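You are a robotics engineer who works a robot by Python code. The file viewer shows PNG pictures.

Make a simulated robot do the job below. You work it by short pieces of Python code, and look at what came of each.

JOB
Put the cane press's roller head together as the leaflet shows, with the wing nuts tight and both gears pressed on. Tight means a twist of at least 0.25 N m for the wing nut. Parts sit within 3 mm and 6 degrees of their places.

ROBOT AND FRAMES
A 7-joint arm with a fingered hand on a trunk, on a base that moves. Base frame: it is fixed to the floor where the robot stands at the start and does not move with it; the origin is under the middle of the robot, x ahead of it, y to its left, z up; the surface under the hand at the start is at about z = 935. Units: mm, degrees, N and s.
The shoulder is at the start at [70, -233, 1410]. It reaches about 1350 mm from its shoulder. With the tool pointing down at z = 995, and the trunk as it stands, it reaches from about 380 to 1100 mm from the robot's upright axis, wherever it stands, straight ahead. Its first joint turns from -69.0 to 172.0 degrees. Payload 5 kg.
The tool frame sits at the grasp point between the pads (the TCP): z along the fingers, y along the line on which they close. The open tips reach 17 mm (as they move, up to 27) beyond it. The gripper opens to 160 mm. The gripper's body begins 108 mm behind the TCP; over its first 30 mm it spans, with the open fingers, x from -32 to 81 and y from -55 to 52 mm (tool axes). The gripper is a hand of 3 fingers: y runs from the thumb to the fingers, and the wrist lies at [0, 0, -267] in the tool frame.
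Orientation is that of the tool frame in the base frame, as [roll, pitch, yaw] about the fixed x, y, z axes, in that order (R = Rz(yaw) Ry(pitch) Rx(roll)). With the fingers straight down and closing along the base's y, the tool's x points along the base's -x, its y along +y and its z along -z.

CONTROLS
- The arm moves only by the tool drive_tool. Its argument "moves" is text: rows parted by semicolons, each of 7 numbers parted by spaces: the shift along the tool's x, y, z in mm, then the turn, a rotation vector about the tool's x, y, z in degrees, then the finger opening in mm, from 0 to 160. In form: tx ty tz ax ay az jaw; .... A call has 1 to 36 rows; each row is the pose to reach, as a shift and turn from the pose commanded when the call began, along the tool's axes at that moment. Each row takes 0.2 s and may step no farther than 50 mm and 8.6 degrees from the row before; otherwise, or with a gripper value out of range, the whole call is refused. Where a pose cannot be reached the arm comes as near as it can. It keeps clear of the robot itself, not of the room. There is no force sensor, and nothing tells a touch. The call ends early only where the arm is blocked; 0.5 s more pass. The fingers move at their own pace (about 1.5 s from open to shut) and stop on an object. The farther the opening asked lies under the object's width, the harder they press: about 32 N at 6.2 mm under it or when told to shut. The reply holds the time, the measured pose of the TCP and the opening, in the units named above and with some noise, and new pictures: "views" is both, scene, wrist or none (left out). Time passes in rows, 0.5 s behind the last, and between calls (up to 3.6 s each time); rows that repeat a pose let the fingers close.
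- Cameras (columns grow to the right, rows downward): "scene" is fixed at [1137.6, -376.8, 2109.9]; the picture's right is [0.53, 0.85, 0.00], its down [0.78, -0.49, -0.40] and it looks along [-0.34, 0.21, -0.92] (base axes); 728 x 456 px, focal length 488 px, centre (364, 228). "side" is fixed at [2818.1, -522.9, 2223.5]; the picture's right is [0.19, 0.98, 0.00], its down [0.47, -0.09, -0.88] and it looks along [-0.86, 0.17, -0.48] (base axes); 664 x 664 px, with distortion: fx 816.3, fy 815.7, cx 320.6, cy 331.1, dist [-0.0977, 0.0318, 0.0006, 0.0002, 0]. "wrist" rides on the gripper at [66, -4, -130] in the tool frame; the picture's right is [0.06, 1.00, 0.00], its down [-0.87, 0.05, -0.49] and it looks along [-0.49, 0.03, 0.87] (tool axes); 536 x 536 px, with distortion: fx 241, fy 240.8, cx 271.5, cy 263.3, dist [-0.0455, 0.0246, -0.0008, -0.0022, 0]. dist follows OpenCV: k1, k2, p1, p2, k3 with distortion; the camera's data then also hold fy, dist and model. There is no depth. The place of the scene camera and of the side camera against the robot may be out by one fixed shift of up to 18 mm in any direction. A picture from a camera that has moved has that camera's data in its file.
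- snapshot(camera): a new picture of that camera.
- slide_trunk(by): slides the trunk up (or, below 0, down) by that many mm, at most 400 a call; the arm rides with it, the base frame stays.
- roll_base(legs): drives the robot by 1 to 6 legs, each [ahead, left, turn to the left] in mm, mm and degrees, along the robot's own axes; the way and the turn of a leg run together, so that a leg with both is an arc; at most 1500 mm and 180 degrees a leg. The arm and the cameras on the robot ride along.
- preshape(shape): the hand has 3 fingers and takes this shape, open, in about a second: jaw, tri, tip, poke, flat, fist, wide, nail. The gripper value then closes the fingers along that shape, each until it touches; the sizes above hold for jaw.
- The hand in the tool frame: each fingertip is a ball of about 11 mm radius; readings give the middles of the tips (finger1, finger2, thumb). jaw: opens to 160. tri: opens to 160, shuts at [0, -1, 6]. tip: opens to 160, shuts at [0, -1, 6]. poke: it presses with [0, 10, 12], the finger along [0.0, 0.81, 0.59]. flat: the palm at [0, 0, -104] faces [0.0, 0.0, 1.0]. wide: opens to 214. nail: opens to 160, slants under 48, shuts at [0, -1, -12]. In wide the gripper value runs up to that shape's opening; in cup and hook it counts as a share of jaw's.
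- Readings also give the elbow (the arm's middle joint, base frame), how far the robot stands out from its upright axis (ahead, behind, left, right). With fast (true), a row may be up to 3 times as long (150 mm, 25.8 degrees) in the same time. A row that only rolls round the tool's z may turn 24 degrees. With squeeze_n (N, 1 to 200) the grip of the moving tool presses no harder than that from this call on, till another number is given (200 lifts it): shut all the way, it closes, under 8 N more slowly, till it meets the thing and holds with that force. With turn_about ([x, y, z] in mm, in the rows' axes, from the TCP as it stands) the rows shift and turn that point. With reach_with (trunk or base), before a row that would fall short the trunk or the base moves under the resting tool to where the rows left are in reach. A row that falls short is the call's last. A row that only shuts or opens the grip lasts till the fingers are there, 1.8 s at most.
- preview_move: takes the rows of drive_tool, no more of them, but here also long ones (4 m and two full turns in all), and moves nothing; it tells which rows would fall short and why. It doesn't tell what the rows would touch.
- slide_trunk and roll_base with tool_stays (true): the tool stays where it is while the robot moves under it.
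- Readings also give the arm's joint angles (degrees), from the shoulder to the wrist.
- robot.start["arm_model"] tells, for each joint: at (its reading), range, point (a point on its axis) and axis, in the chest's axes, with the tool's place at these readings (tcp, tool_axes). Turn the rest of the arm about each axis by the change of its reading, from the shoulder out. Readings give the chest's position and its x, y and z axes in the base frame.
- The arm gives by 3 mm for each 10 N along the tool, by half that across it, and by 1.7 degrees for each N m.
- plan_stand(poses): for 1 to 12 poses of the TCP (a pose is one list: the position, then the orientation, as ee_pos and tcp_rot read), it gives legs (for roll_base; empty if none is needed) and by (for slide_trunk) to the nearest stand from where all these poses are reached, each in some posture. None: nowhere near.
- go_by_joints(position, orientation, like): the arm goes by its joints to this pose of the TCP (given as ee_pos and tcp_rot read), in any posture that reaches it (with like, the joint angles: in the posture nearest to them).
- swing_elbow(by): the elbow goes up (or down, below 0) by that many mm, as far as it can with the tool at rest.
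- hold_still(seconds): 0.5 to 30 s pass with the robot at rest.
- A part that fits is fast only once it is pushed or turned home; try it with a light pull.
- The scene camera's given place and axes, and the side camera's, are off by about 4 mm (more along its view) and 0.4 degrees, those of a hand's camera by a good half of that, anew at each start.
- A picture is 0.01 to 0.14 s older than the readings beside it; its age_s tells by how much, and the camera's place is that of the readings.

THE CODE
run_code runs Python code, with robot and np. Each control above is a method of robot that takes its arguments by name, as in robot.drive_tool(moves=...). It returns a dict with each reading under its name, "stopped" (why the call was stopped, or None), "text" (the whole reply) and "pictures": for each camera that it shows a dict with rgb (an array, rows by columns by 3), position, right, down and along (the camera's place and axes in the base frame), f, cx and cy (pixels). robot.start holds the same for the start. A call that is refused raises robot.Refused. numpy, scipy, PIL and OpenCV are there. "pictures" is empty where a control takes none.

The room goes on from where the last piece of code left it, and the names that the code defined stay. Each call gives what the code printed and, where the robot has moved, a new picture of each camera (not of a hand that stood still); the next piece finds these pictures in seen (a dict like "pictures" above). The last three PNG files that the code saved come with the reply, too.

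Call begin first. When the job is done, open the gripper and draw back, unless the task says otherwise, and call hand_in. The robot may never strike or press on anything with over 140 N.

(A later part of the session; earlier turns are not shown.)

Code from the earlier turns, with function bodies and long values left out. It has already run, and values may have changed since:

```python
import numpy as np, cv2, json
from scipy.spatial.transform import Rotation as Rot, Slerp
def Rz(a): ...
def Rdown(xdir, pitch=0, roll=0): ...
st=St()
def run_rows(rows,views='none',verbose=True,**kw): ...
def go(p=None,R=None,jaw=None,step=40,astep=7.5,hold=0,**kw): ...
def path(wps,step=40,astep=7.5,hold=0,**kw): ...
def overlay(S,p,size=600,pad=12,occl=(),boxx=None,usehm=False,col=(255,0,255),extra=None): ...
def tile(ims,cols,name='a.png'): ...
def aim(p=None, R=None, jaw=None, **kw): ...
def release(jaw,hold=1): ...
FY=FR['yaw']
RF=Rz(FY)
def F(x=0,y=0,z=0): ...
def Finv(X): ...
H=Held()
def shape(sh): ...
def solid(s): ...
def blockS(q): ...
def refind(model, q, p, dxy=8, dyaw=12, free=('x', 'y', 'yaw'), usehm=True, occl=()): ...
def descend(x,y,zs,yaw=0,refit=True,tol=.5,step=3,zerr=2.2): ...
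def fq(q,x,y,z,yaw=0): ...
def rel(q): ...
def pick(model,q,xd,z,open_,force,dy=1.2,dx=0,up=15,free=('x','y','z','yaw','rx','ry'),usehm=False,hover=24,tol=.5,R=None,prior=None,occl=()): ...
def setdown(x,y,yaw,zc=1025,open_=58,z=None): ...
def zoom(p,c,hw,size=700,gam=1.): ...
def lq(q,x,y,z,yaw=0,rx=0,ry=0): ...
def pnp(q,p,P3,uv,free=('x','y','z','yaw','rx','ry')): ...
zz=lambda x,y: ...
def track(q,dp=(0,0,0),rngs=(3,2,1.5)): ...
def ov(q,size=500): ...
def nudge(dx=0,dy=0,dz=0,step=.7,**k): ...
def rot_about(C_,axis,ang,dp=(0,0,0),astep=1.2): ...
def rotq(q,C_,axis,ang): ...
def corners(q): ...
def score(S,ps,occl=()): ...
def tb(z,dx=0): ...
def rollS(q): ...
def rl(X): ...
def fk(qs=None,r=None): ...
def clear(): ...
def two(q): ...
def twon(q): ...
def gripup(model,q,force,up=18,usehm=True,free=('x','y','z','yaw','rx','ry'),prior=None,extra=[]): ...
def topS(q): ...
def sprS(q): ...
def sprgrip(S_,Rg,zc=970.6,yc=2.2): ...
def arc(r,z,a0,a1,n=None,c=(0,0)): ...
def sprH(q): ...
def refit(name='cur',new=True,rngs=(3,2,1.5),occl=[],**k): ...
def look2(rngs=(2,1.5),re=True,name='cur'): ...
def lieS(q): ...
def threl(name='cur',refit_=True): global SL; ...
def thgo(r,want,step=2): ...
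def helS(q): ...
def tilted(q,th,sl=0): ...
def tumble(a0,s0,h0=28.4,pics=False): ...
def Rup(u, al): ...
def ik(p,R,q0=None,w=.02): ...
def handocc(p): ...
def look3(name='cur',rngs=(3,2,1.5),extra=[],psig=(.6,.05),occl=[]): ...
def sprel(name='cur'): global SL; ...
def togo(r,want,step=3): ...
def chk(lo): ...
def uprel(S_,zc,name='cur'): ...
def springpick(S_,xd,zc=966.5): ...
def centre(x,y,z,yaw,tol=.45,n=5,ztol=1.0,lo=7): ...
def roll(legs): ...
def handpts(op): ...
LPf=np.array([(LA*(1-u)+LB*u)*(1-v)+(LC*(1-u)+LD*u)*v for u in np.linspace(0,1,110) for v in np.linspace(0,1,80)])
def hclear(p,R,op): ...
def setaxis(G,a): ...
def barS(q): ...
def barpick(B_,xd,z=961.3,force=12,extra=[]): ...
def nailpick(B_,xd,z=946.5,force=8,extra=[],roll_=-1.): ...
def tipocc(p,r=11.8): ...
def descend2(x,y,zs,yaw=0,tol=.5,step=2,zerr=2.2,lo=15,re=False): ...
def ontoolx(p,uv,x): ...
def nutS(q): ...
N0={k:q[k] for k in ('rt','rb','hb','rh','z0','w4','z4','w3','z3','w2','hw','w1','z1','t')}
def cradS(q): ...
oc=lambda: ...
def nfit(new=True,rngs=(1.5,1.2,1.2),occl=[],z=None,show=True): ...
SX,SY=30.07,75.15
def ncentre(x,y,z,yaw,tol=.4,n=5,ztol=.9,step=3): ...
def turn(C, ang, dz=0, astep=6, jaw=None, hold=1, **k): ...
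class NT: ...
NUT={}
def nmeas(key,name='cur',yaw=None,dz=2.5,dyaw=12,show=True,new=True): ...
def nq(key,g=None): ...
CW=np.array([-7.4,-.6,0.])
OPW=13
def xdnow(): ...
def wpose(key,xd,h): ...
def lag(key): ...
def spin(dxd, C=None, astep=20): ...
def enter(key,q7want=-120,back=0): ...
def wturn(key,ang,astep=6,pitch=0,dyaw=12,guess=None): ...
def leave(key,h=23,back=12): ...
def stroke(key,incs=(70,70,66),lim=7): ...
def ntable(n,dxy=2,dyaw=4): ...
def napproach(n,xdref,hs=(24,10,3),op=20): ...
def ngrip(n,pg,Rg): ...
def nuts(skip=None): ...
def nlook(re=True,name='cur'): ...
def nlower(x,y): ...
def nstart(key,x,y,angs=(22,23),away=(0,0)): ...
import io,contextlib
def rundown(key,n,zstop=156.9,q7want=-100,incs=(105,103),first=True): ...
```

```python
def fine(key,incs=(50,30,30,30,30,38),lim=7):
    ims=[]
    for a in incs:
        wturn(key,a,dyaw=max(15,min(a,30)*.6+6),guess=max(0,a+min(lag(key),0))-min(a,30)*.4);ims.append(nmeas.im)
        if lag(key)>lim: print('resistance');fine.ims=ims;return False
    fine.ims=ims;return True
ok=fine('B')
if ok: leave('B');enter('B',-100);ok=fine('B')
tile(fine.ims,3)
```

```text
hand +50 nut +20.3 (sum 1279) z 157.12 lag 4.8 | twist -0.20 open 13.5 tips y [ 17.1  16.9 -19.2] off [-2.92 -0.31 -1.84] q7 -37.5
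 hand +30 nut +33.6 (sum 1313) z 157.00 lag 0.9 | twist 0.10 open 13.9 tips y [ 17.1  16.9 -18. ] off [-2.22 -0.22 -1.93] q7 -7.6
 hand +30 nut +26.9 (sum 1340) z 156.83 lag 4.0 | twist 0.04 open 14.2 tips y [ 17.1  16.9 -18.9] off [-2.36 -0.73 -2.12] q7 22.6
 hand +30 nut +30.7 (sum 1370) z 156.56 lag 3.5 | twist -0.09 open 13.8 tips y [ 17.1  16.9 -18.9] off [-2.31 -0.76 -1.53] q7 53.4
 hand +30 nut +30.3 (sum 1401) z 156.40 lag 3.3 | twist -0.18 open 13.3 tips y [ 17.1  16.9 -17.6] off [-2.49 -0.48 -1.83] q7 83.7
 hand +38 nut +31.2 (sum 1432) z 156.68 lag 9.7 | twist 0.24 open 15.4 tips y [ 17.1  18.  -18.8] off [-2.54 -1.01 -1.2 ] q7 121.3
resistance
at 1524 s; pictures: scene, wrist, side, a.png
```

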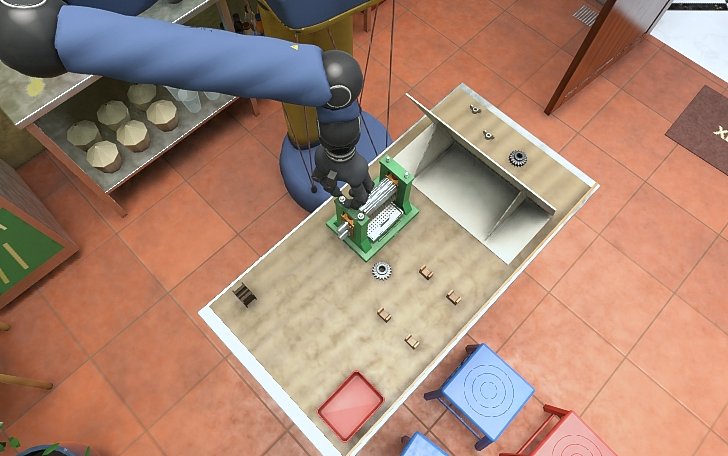

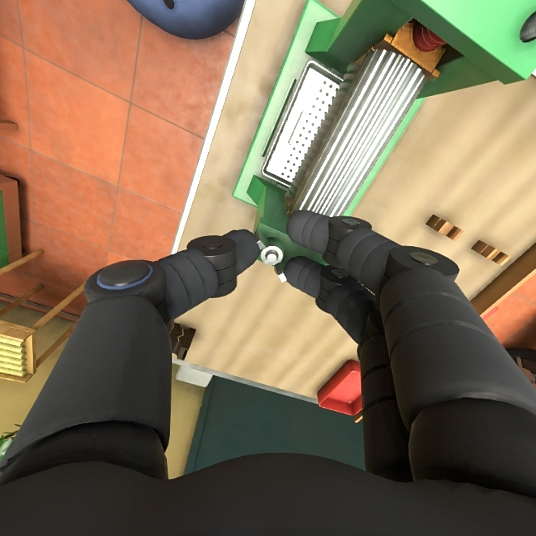

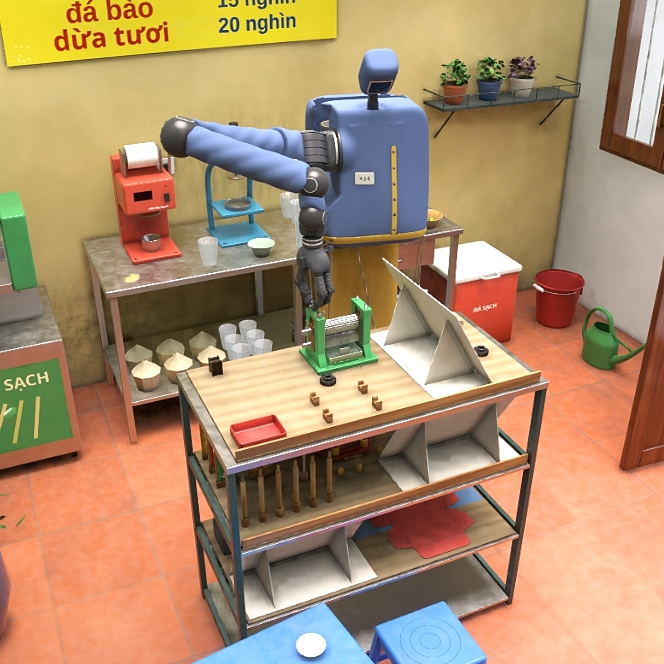

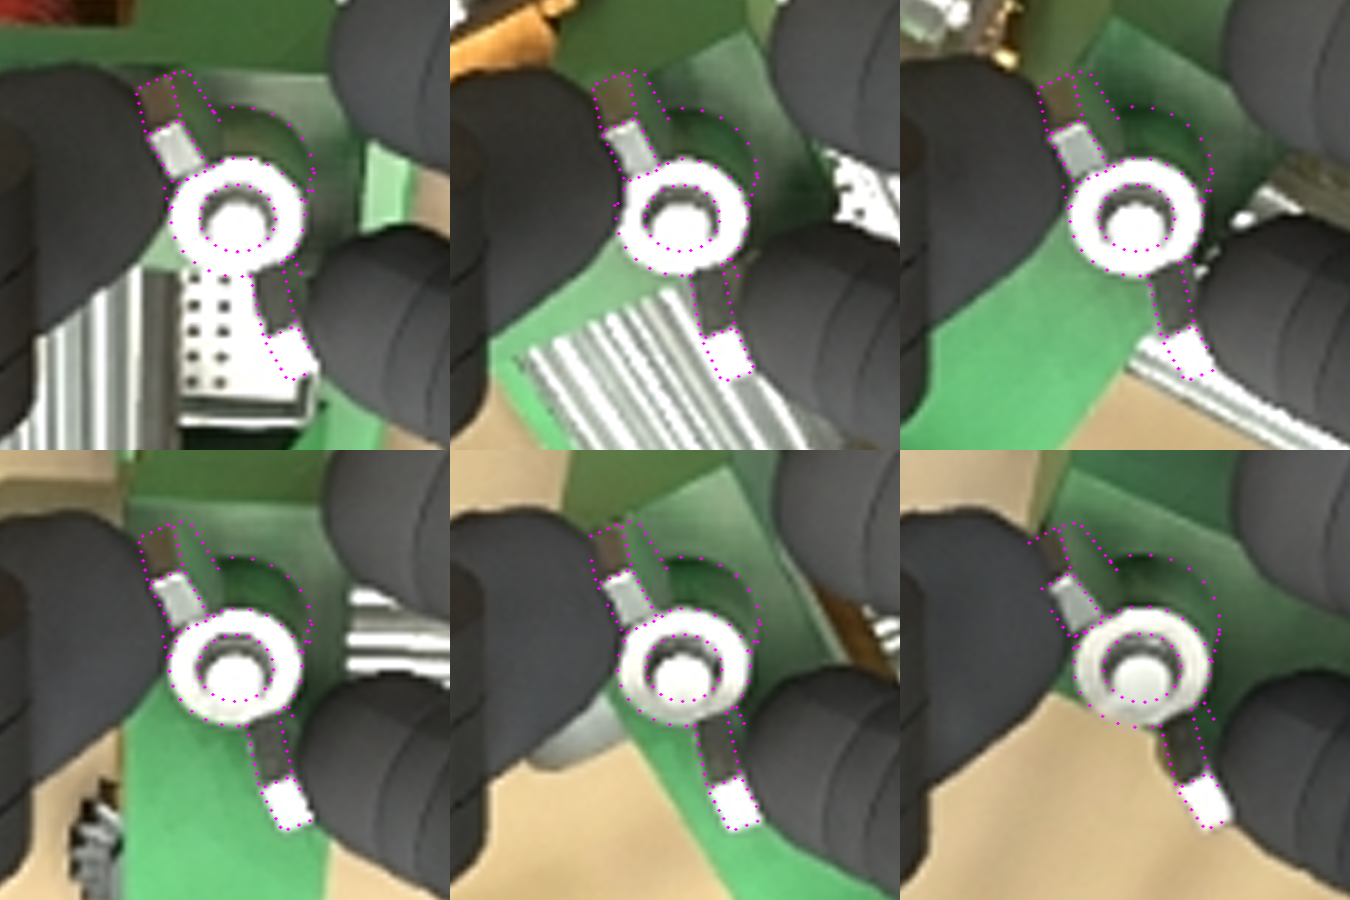

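```python
ims=[]
for a in (8,8,8):
    wturn('B',a,astep=2,dyaw=9,guess=a*.4);ims.append(nmeas.im);ims.append(zoom('cur',(272,255),50,450))
    if lag('B')>20: break
tile(ims,2)
```

```text
hand +8 nut +9.2 (sum 1441) z 156.84 lag 8.3 | twist 0.40 open 12.1 tips y [ 17.1  18.  -18.8] off [-2.95 -1.04 -0.74] q7 129.0
 hand +8 nut +7.7 (sum 1449) z 156.91 lag 8.7 | twist 0.35 open 14.8 tips y [ 17.1  18.1 -18.8] off [-3.17 -0.87 -0.95] q7 137.1
 hand +8 nut +7.2 (sum 1456) z 156.75 lag 9.6 | twist 0.27 open 14.7 tips y [ 17.1  17.  -18.8] off [-2.88 -1.23 -1.2 ] q7 144.9
at 1528 s; pictures: scene, wrist, side, a.png
```

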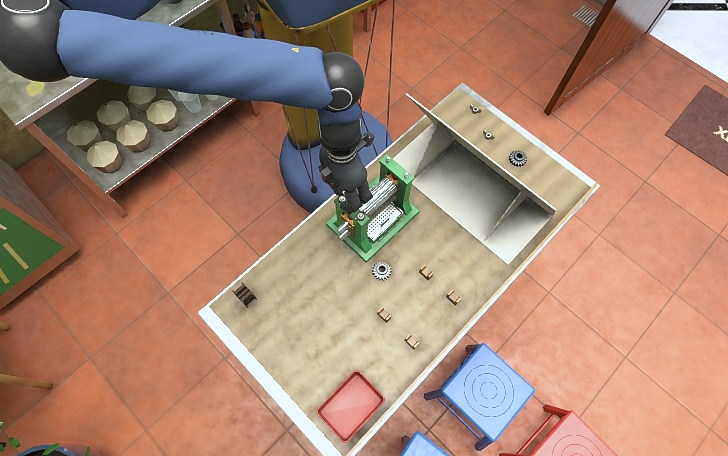

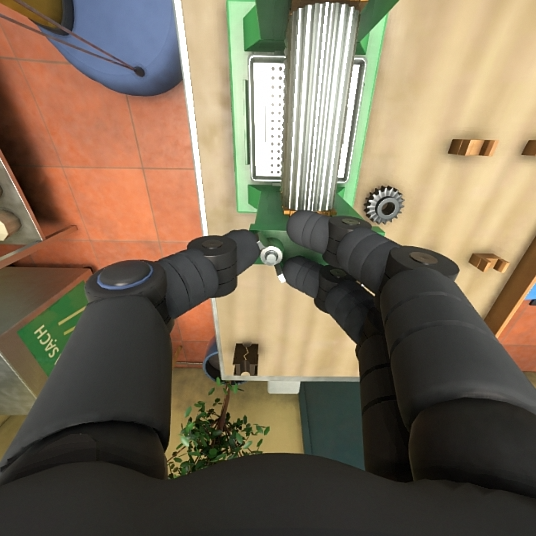

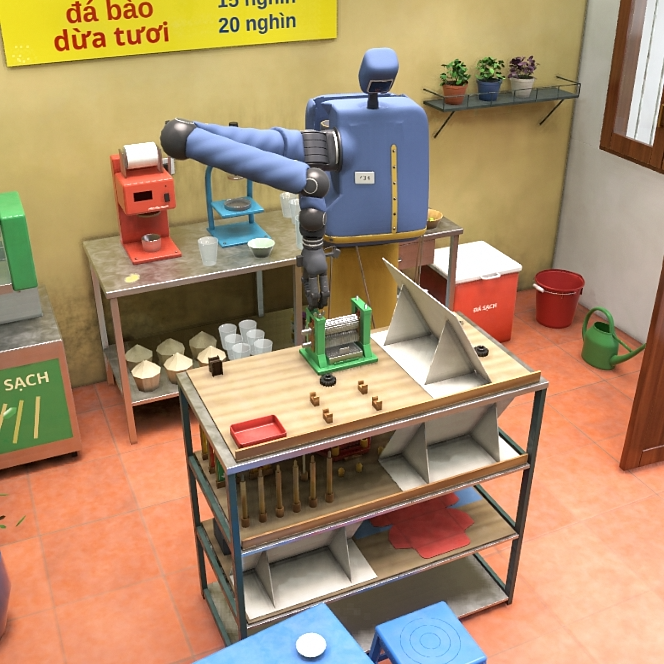

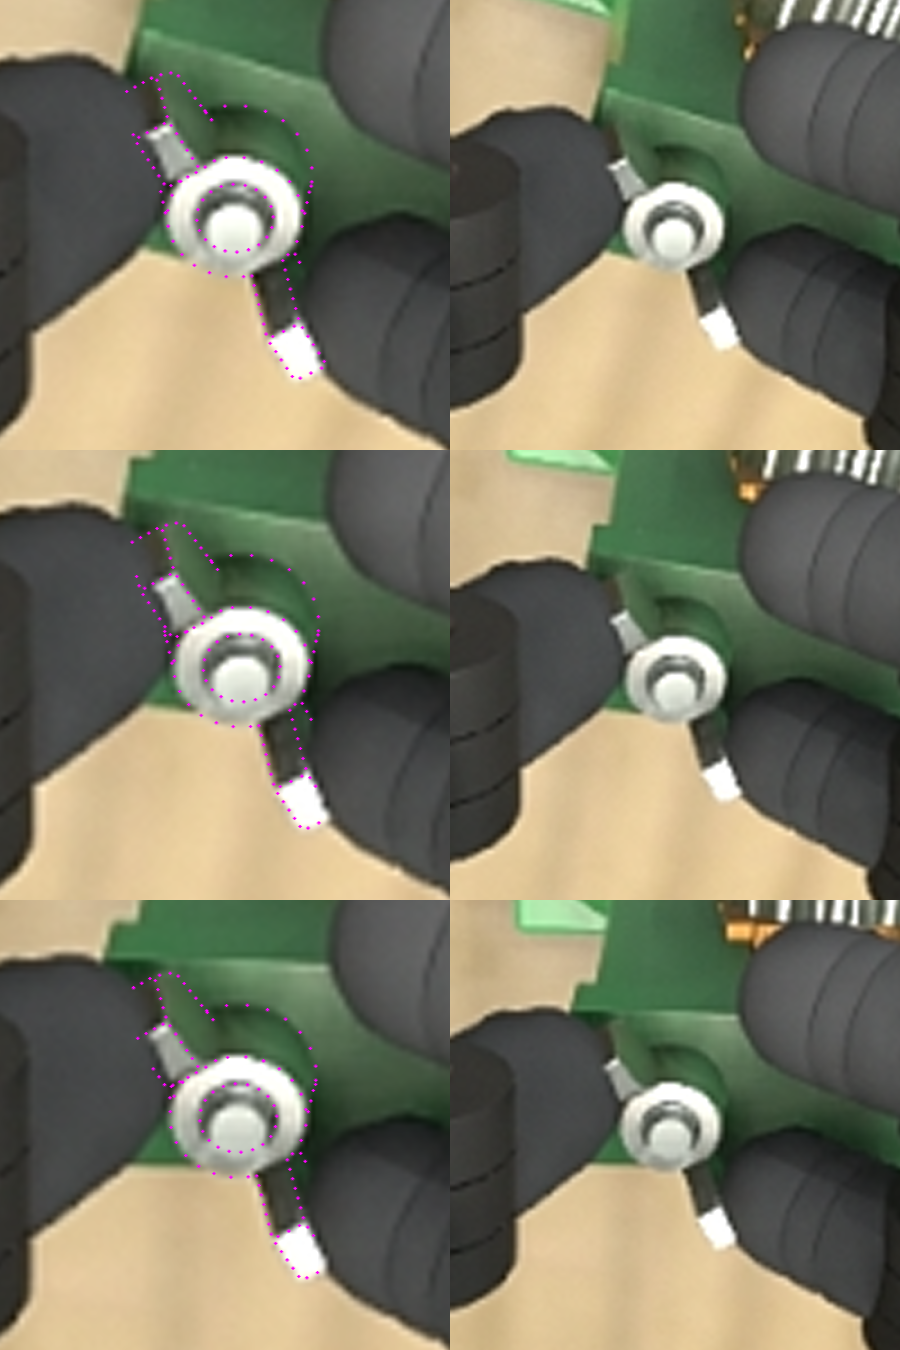

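```python
leave('B',back=18);enter('B',-100);ims=[]
wturn('B',30,astep=4,dyaw=9,guess=0)
for a in (15,)*8:
    wturn('B',a,astep=2.5,dyaw=12,guess=a*.5);ims.append(nmeas.im)
    if lag('B')>15: break
tile(ims[-6:],3)
```

```text
nut B z 156.79 yaw -1317.5 d 0.00 0.02 score 6.64 off [-1.79 -0.   -1.6 ] q7 -70.7
 nut B z 156.75 yaw -1317.1 d -0.07 -0.06 score 6.61 off [-2.49 -0.47 -1.66] q7 -70.7
 entered, error [-0.7  -0.47 -0.02] lag -24.9
 hand +30 nut +0.2 (sum 1456) z 156.61 lag 4.8 | twist 0.16 open 14.2 tips y [ 17.1  16.9 -19.7] off [-2.86 -0.12 -2.02] q7 -41.1
 hand +15 nut +7.1 (sum 1463) z 156.26 lag 12.5 | twist 0.38 open 14.4 tips y [ 17.1  18.8 -19.7] off [-2.46  0.13 -1.99] q7 -26.3
 hand +15 nut +15.5 (sum 1479) z 156.42 lag 11.7 | twist 0.76 open 13.2 tips y [ 17.1  18.8 -19.2] off [-1.68  0.04 -2.11] q7 -11.6
 hand +15 nut +15.5 (sum 1494) z 156.61 lag 11.4 | twist 0.51 open 13.8 tips y [ 17.1  18.  -19.2] off [-1.3   0.07 -2.23] q7 4.0
 hand +15 nut +14.2 (sum 1508) z 156.36 lag 11.9 | twist 0.85 open 13.7 tips y [ 17.1  18.  -19.2] off [-1.36 -0.09 -2.05] q7 18.8
 hand +15 nut +14.7 (sum 1523) z 156.42 lag 11.9 | twist 1.13 open 14.1 tips y [ 17.1  17.8 -19.2] off [-1.11 -0.47 -2.34] q7 33.6
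 hand +15 nut +14.1 (sum 1537) z 156.43 lag 12.7 | twist 1.22 open 13.7 tips y [ 17.1  18.3 -19.2] off [-1.   -0.98 -2.1 ] q7 48.7
 hand +15 nut +14.3 (sum 1551) z 156.14 lag 13.1 | twist 1.59 open 13.9 tips y [ 17.1  17.9 -19.2] off [-1.08 -1.68 -2.47] q7 63.6
 hand +15 nut +14.4 (sum 1566) z 156.21 lag 13.9 | twist 1.38 open 13.8 tips y [ 17.1  17.9 -20. ] off [-1.24 -1.88 -2.08] q7 79.3
at 1555 s; pictures: scene, wrist, side, a.png
```

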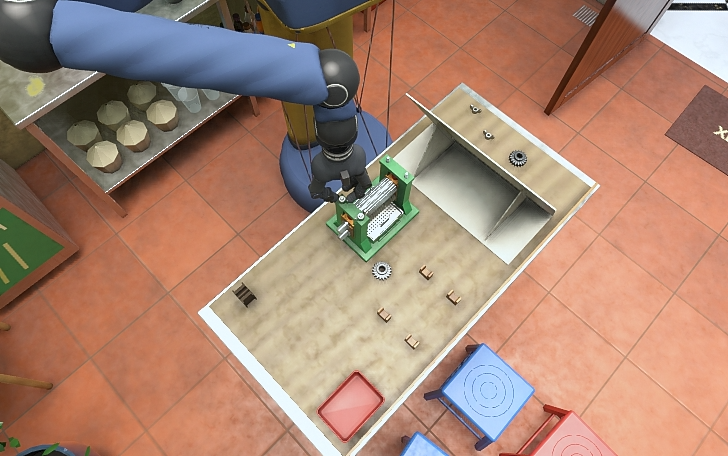

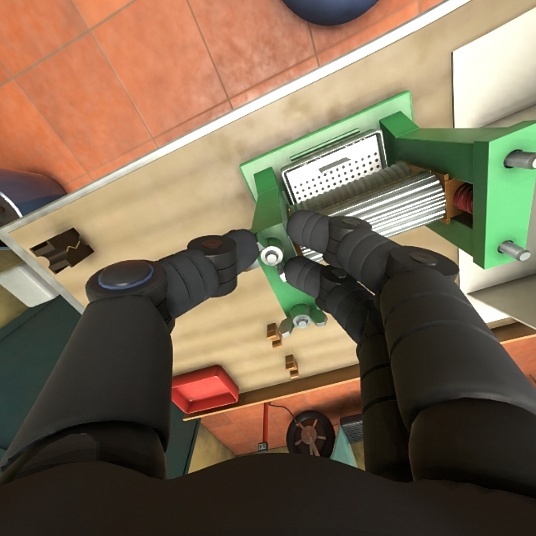

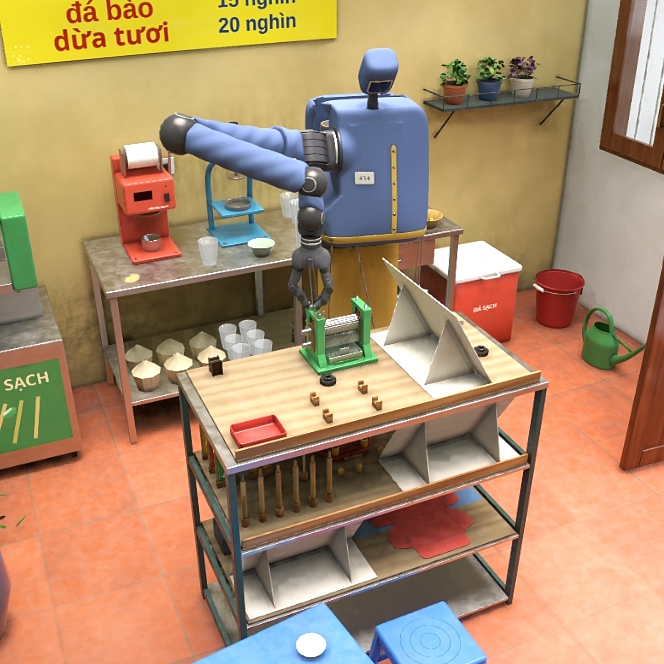

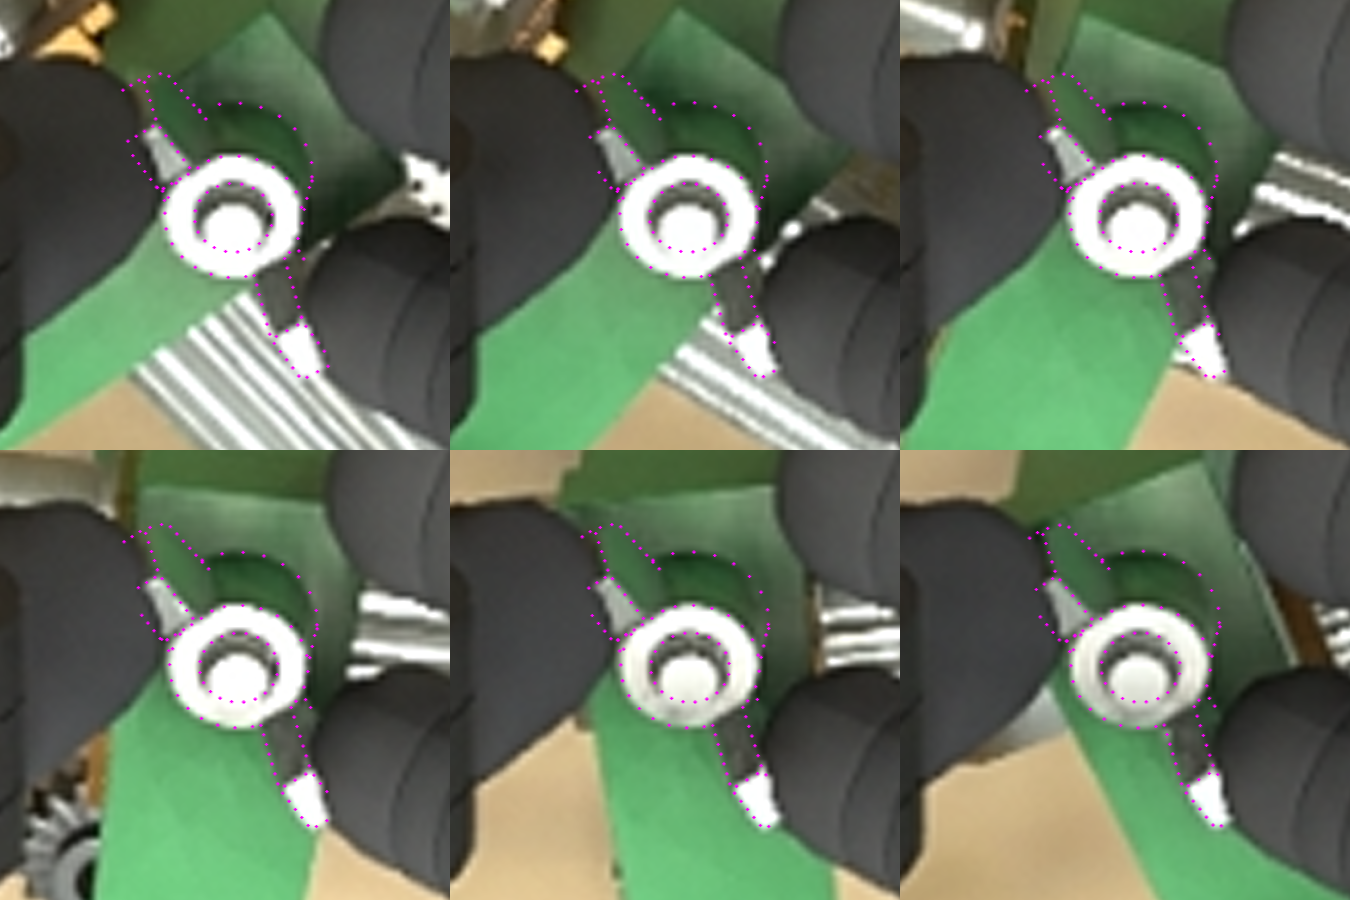

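```python
def rtw():
    R=Rot.from_euler('xyz',st.last['tcp_rot'],degrees=True).as_matrix();return (np.degrees(np.arctan2(R[1,0],R[0,0]))-xdnow()+180)%360-180
print('read twist',rtw())
for a in (-4,-4,-4,-6):
    wturn('B',a,astep=2,dyaw=4,guess=0);print('   read twist %.2f'%rtw())
tile([nmeas.im],1)
```

```text
read twist 1.3154099978813178
 hand -4 nut -0.0 (sum 1566) z 156.24 lag 10.4 | twist 0.96 open 13.7 tips y [ 17.1  15.5 -18. ] off [-0.91 -1.63 -2.43] q7 75.7
   read twist 0.92
 hand -4 nut -0.0 (sum 1566) z 156.22 lag 6.7 | twist 0.64 open 13.3 tips y [ 17.1  15.5 -18.4] off [-1.48 -2.14 -2.93] q7 71.9
   read twist 0.62
 hand -4 nut -0.3 (sum 1565) z 156.18 lag 3.3 | twist 0.36 open 12.3 tips y [ 17.1  15.5 -17.1] off [-2.31 -2.41 -3.08] q7 68.1
   read twist 0.32
 hand -6 nut -0.3 (sum 1565) z 156.13 lag -2.3 | twist 0.27 open 12.3 tips y [ 17.1  12.7 -16.7] off [-2.65 -1.9  -3.35] q7 62.2
   read twist 0.22
at 1559 s; pictures: scene, wrist, side, a.png
```

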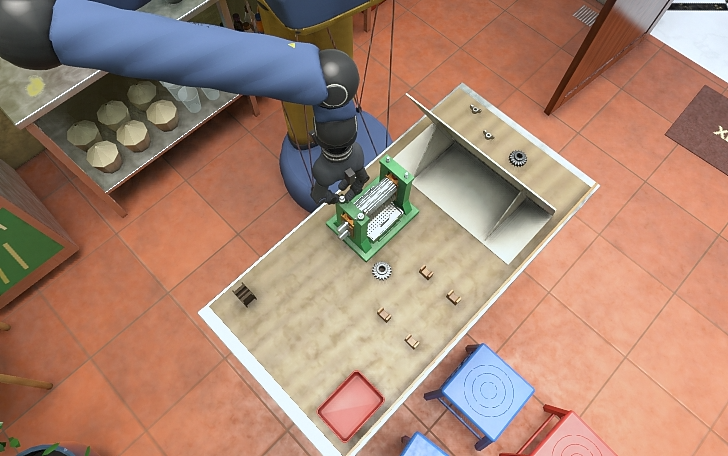

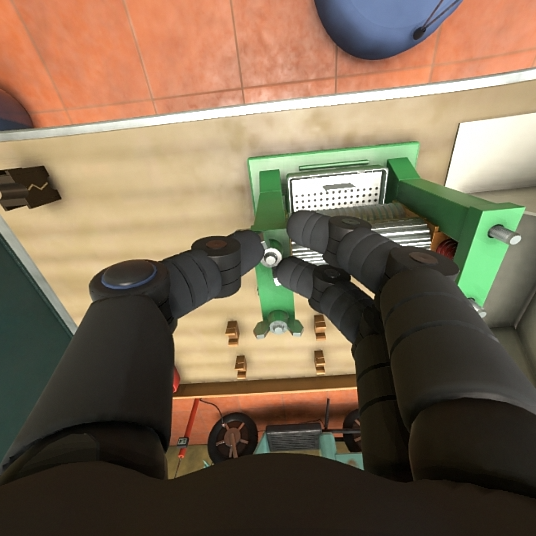

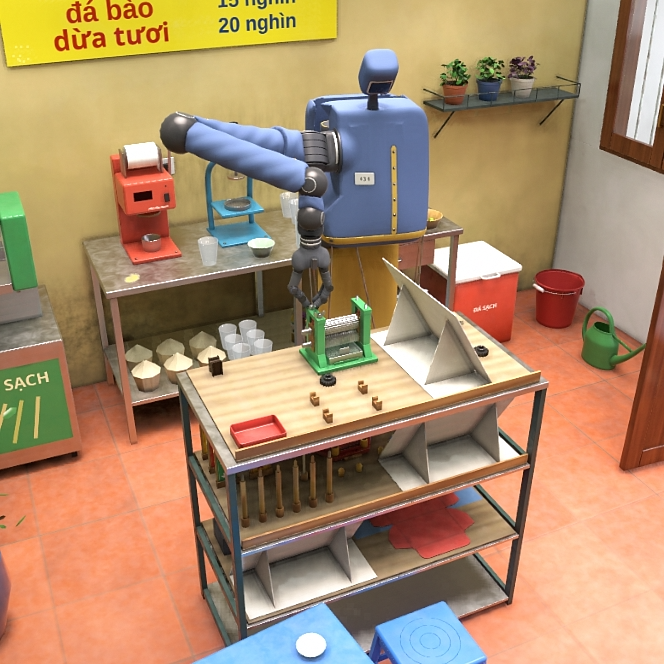

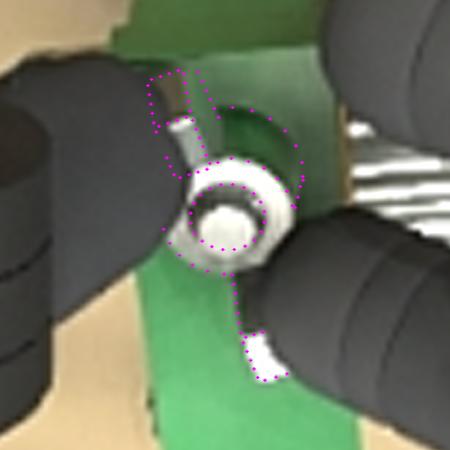

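```python
def off_nut(key,h=24):
    go(jaw=19,hold=1,verbose=False);nmeas(key,dyaw=3,show=False);t=rtw();print('free twist %.2f yaw %.1f z %.2f'%(t,NUT[key]['yaw']%180,NUT[key]['z']))
    go(st.p+[0,0,h],step=8,verbose=False);go(jaw=OPW,hold=1,verbose=False);return t
def tighten(key,first=(30,),n=14,inc=15,target=.95):
    ims=[];tw=[]
    for a in first: wturn(key,a,astep=4,dyaw=10,guess=max(0,a-30))
    for i in range(n):
        if st.last['joint angles'][6]>150: print('wrist at its end');break
        wturn(key,inc,astep=2.5,dyaw=12,guess=inc*.5);ims.append(nmeas.im);tw.append(rtw());print('    read twist %.2f'%tw[-1])
        if lag(key)>18 or (len(tw)>1 and min(tw[-2:])>target-.2 and np.mean(tw[-2:])>target): break
    tile(ims[-3:],3);return tw
off_nut('B')
aim(*wpose('A',xdnow(),24),verbose=False,step=20,hold=1)
enter('A',-130);tw=tighten('A',first=(30,30,30))
```

```text
free twist 0.12 yaw 13.8 z 156.38
 nut A z 156.53 yaw -1170.3 d -0.13 -0.02 score 6.57 off [-2.24 -0.8  -2.13] q7 -39.7
 entered, error [-0.16 -0.26  0.38] lag -24.6
 hand +30 nut +1.0 (sum 1311) z 156.79 lag 4.0 | twist 0.16 open 13.2 tips y [ 16.1  17.4 -19.7] off [-1.82 -0.7  -1.35] q7 -10.2
 hand +30 nut +12.3 (sum 1323) z 156.62 lag 22.0 | twist -0.12 open 12.6 tips y [ 16.1  17.4 -18.2] off [-2.35 -1.11 -1.77] q7 20.5
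 hand +30 nut +8.9 (sum 1332) z 156.40 lag 43.1 | twist -0.11 open 12.5 tips y [ 16.1  17.4 -18.2] off [-1.78 -1.04 -1.8 ] q7 50.4
 hand +15 nut +0.7 (sum 1333) z 156.39 lag 57.4 | twist -0.07 open 14.3 tips y [ 16.1  17.4 -19.3] off [-2.63 -1.32 -1.35] q7 65.5
    read twist -0.06
at 1577 s; pictures: scene, wrist, side, a.png
```

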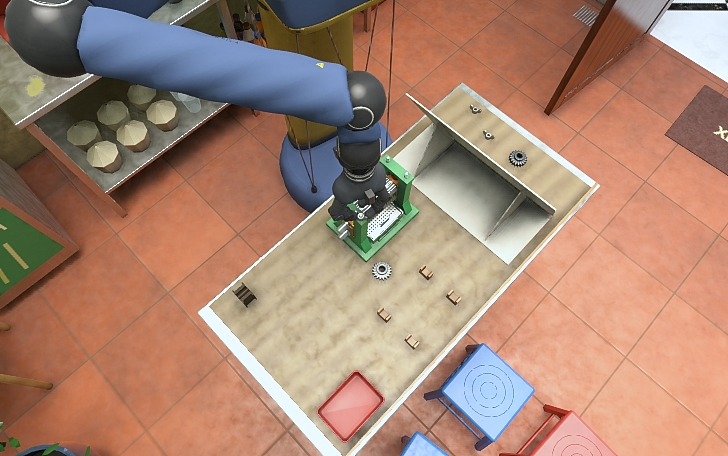

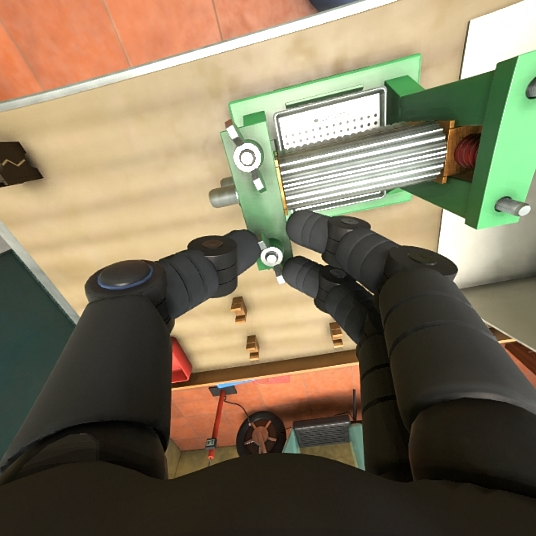

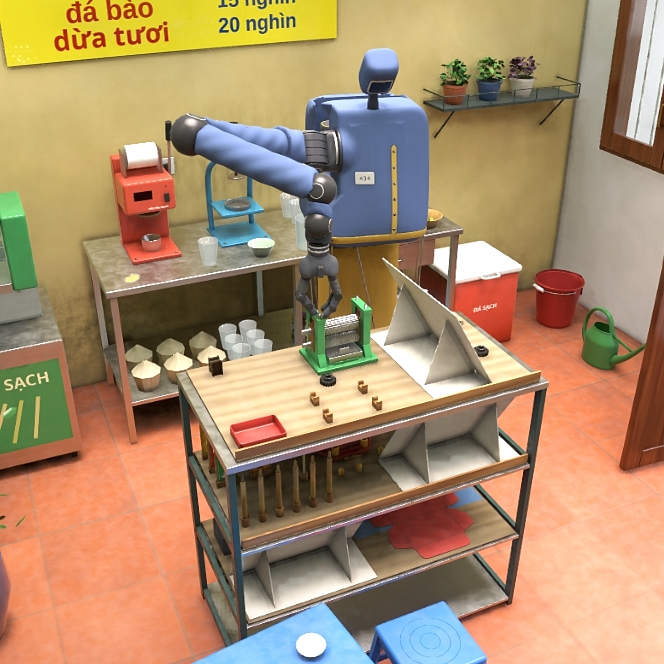

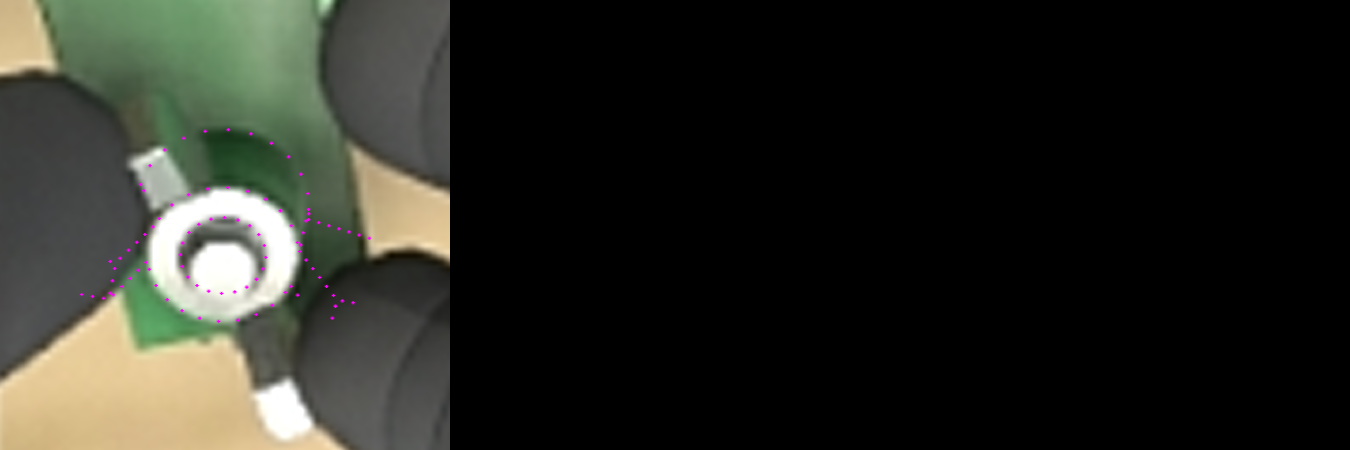

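```python
d=lag('A')-3;NUT['A']['yaw']-=d;NUT['A']['sum']+=d;nmeas('A');print(lag('A'),NUT['A'])
def tighten(key,first=(30,),n=14,inc=15,target=.95):
    ims=[];tw=[]
    for a in first: wturn(key,a,astep=4,dyaw=10,guess=max(0,a+min(lag(key)-4,0)))
    for i in range(n):
        if st.last['joint angles'][6]>150: print('wrist at its end');break
        wturn(key,inc,astep=2.5,dyaw=12,guess=inc*.6);ims.append(nmeas.im);tw.append(rtw());print('    read twist %.2f'%tw[-1])
        if lag(key)>18 or (len(tw)>1 and min(tw[-2:])>target-.2 and np.mean(tw[-2:])>target): break
    tile(ims[-3:],3);return tw
tw=tighten('A',first=())
```

```text
nut A z 156.48 yaw -1248.4 d 0.01 0.02 score 6.37 off [-2.6  -1.2  -1.09] q7 65.5
2.1667445044722626 {'x': 30.07, 'y': -75.15, 'z': 156.4753245123561, 'yaw': -1248.437920379649, 'sum': np.float64(1387.299590690188)}
 hand +15 nut +15.4 (sum 1403) z 156.67 lag 1.6 | twist 0.15 open 13.3 tips y [ 16.1  17.  -19.3] off [-2.45 -0.9  -1.92] q7 80.5
    read twist 0.14
 hand +15 nut +12.3 (sum 1415) z 156.75 lag 4.5 | twist -0.06 open 12.6 tips y [ 16.1  17.  -19.3] off [-2.15 -0.89 -1.16] q7 95.6
    read twist -0.06
 hand +15 nut +13.2 (sum 1428) z 156.75 lag 6.2 | twist 0.03 open 13.6 tips y [ 16.1  18.1 -17.7] off [-2.99 -1.2  -1.41] q7 110.4
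    read twist 0.04
 hand +15 nut +13.4 (sum 1442) z 156.76 lag 7.5 | twist 0.23 open 12.2 tips y [ 16.1  17.4 -19.1] off [-2.21 -0.92 -0.91] q7 125.0
    read twist 0.14
 hand +15 nut +13.6 (sum 1455) z 156.62 lag 9.0 | twist 0.20 open 14.5 tips y [ 16.1  18.2 -19.2] off [-2.82 -1.2  -1.39] q7 140.4
    read twist 0.24
 hand +15 nut +13.6 (sum 1469) z 157.15 lag 10.1 | twist 0.48 open 13.2 tips y [ 16.1  17.7 -19.2] off [-3.11 -1.39 -1.07] q7 154.8
    read twist 0.44
wrist at its end
at 1588 s; pictures: scene, wrist, side, a.png
```

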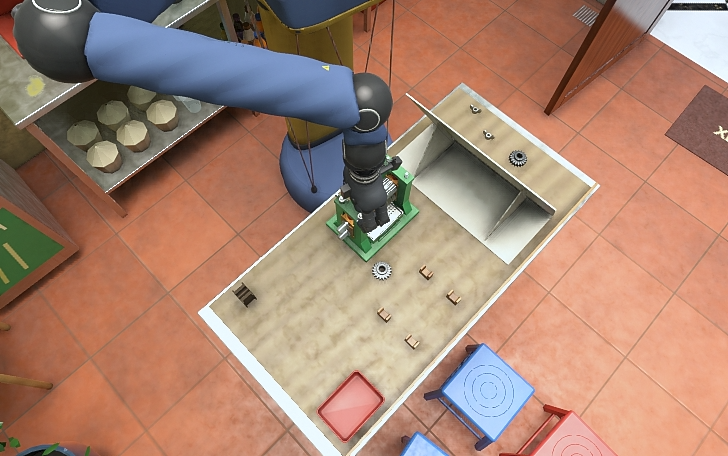

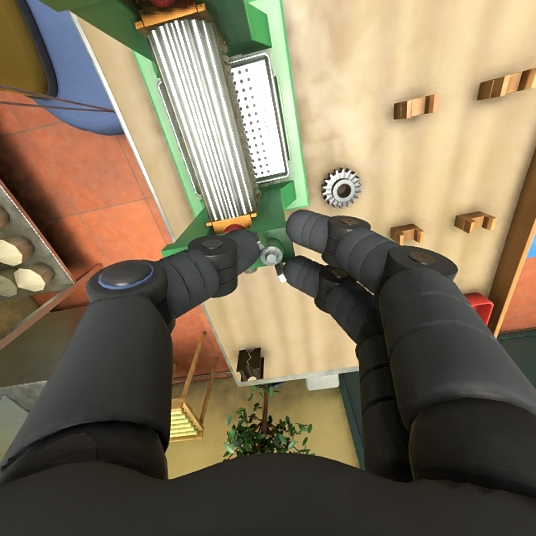

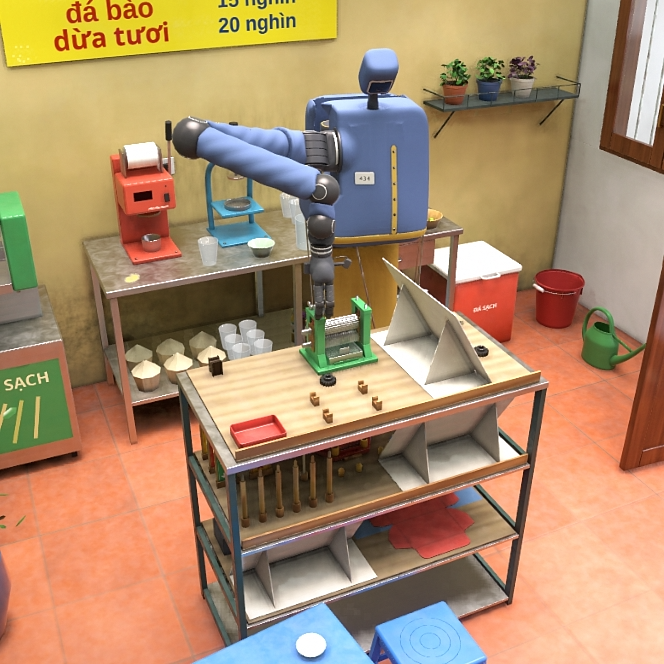

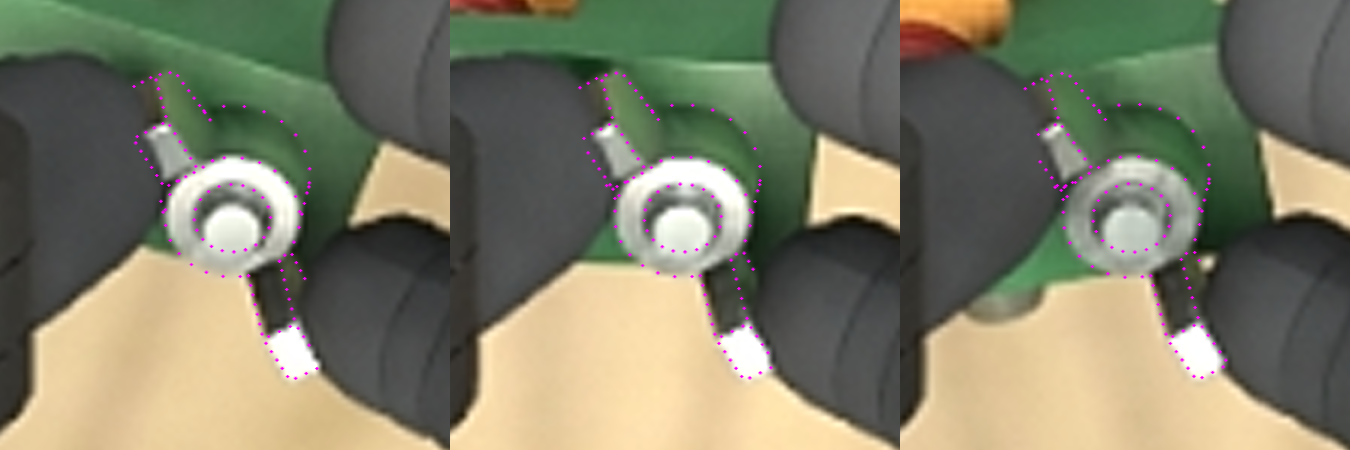

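```python
WH=0
def wz(n): return max(n['z']+12.8,168.6)+5.8+WH
def wpose(key,xd,h):
    n=NUT[key];R=Rdown(xd);return F(n['x'],n['y'],wz(n)+h)-R@CW,R
def wturn(key,ang,astep=6,dyaw=12,guess=None):
    n=NUT[key];l0=lag(key);R=st.R;C=st.p+st.R@CW
    e=(F(n['x'],n['y'],0)-(C+st.off));e[2]=0;e*=.6*(np.abs(e).max()>.5)
    k=max(1,int(np.ceil(abs(ang)/astep)));dz=np.clip(wz(n)-Finv(st.p+st.off)[2],-1.5,1.)*.7
    rows=[(C+Rz(-ang*i/k)@(st.p-C)+(e+[0,0,dz])*i/k,Rz(-ang*i/k)@R,st.jaw) for i in range(1,k+1)]
    r=run_rows(rows+[rows[-1]],verbose=False)
    if st.fail: raise Exception('short')
    y0=n['yaw'];adv=max(0,ang+min(l0-3,0)) if guess is None else guess;n['yaw']-=adv
    nmeas(key,dyaw=dyaw,dz=1.5,show=False);n['sum']=n.get('sum',0)+y0-n['yaw']
    print(' hand %+.0f nut %+.1f (sum %.0f) z %.2f lag %.1f | twist %.2f open %.1f'%(ang,y0-n['yaw'],n['sum'],n['z'],lag(key),rtw(),r['opening']),'q7',r['joint angles'][6])
turn(st.p+st.R@CW,-16,astep=4);off_nut('A');WH=2.5
enter('A',-60);tw=tighten('A',first=(30,),target=.9,n=7)
turn(st.p+st.R@CW,-16,astep=4);off_nut('A');WH=0
```

```text
free twist -0.46 yaw 110.2 z 156.81
 nut A z 156.29 yaw -1330.0 d -0.19 -0.09 score 6.57 off [-2.03 -0.9  -2.11] q7 -60.5
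 entered, error [-0.33  0.4  -0.11] lag -25.0
 hand +30 nut -0.8 (sum 1468) z 156.41 lag 5.2 | twist 0.21 open 13.2 q7 -31.5
 hand +15 nut +4.0 (sum 1472) z 156.60 lag 16.1 | twist 0.31 open 13.3 q7 -16.3
    read twist 0.31
 hand +15 nut +16.8 (sum 1489) z 156.86 lag 14.0 | twist 0.61 open 13.9 q7 -1.7
    read twist 0.61
 hand +15 nut +16.0 (sum 1505) z 156.54 lag 12.9 | twist 0.61 open 12.7 q7 13.3
    read twist 0.61
 hand +15 nut +14.9 (sum 1520) z 156.29 lag 12.8 | twist 0.91 open 13.4 q7 28.2
    read twist 0.91
 hand +15 nut +14.4 (sum 1534) z 156.49 lag 13.1 | twist 1.21 open 12.1 q7 42.9
    read twist 1.21
free twist 0.01 yaw 45.0 z 156.05
at 1615 s; pictures: scene, wrist, side, a.png
```

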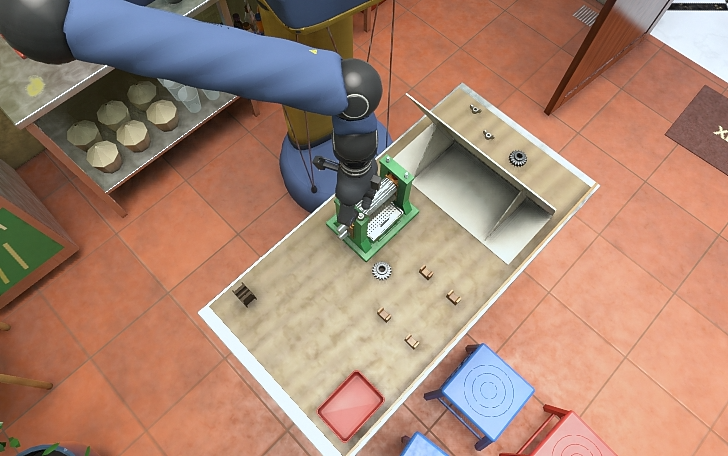

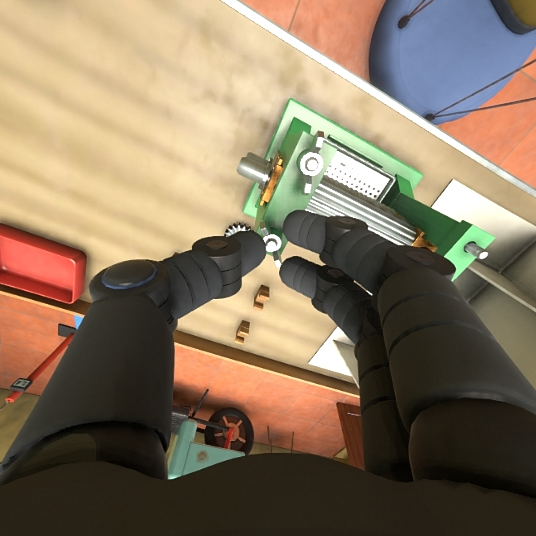

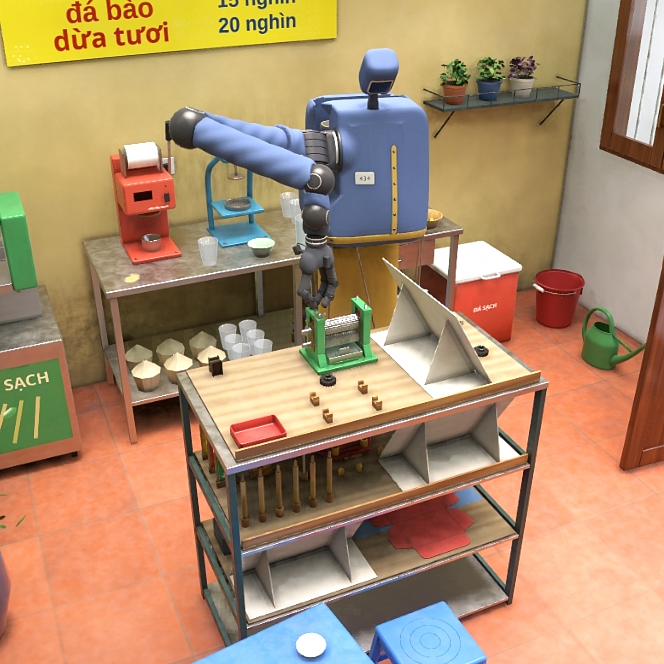

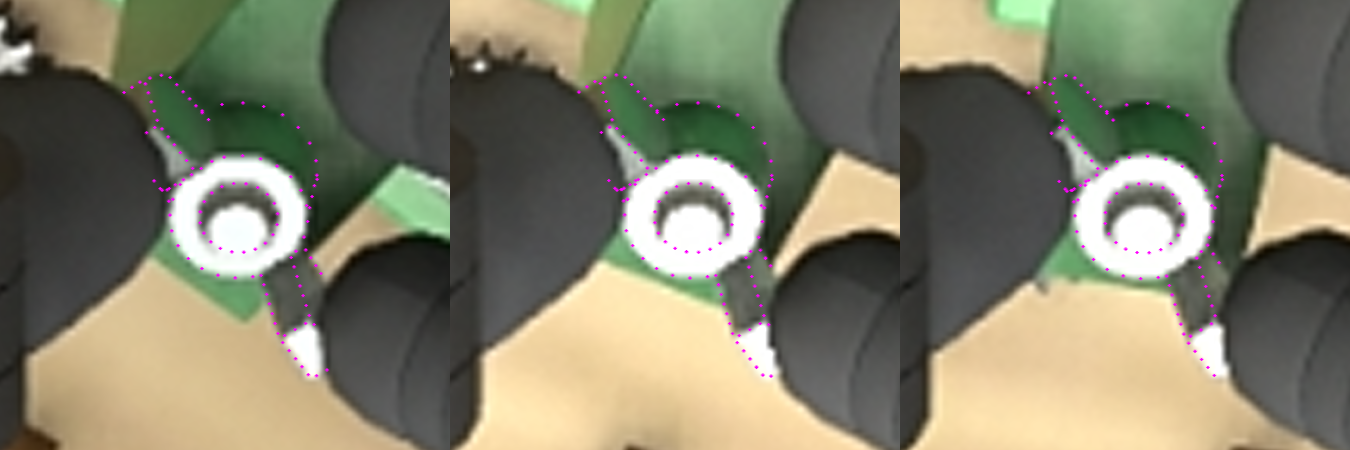

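```python
def handpts_n(op):
    t=op/2+11.5;L=[]
    for x,s_ in((15,1),(-15,1),(0,-1)):
        L+=[(x,s_*t,-12,11),(x,s_*(t+33),-18,14),(x,s_*(t*.45+60),-62,19),(x,s_*40,-110,22)]
    L+=[(74,-4,z,13) for z in(-135,-155)]+[(-38,0,-140,14),(0,0,-130,50),(0,0,-200,45),(0,0,-267,48)]
    return np.array(L,float)
def nclear(p,R,op):
    Hh=handpts_n(op);X=Hh[:,:3]@R.T+p;d=np.linalg.norm(X[:,None]-LPf[None],axis=2).min(1)-Hh[:,3];i=d.argmin();return round(float(d[i]),1),Hh[i,:3].round().tolist()
n3=dict(N0,x=673.9,y=340.8,yaw=17.5);n4=dict(N0,x=582.9,y=363.9,yaw=24.8)
for n in (n3,n4):
    R=Rdown(n['yaw'],0,-2);print(nclear(np.array([n['x'],n['y'],943.])-R[:,1]*2.5,R,16))
go(F(30,-75,260),step=30,verbose=False)
go(np.array([730,-100,1300.]),Rdown(17.5),step=30,verbose=False)
shape('nail');go(jaw=16,verbose=False,hold=2)
path([(np.array([700,150,1310.]),st.R,16),(np.array([674,345,1300.]),st.R,16),(np.array([674,350,1150.]),st.R,16)],step=35,verbose=False);clear()
go([674,348,1040],step=25,verbose=False,hold=1);clear();p=ntable(n3,5,6)
tile([overlay(nutS(n3),p,600,pad=25)],1)
```

```text
(10.4, [-15.0, 52.0, -18.0])
(49.6, [-15.0, 52.0, -18.0])
axis-to-leaflet (upper,fore,w1,w2) [432, 361, 305, 272] q [120.7, 2.1, -114.5, 109.2, -58.3, 21.4, -90.8] elbow [621.4, -42.4, 1699.4]
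axis-to-leaflet (upper,fore,w1,w2) [386, 279, 244, 217] q [113.3, -0.1, -119.6, 108.0, -55.2, 13.2, -91.1] elbow [651.3, -18.1, 1628.9]
n 99 med 0.23 x=674.55(0.10) y=341.87(0.09) yaw=18.21(0.57)
at 1632 s; pictures: scene, wrist, side, a.png
```

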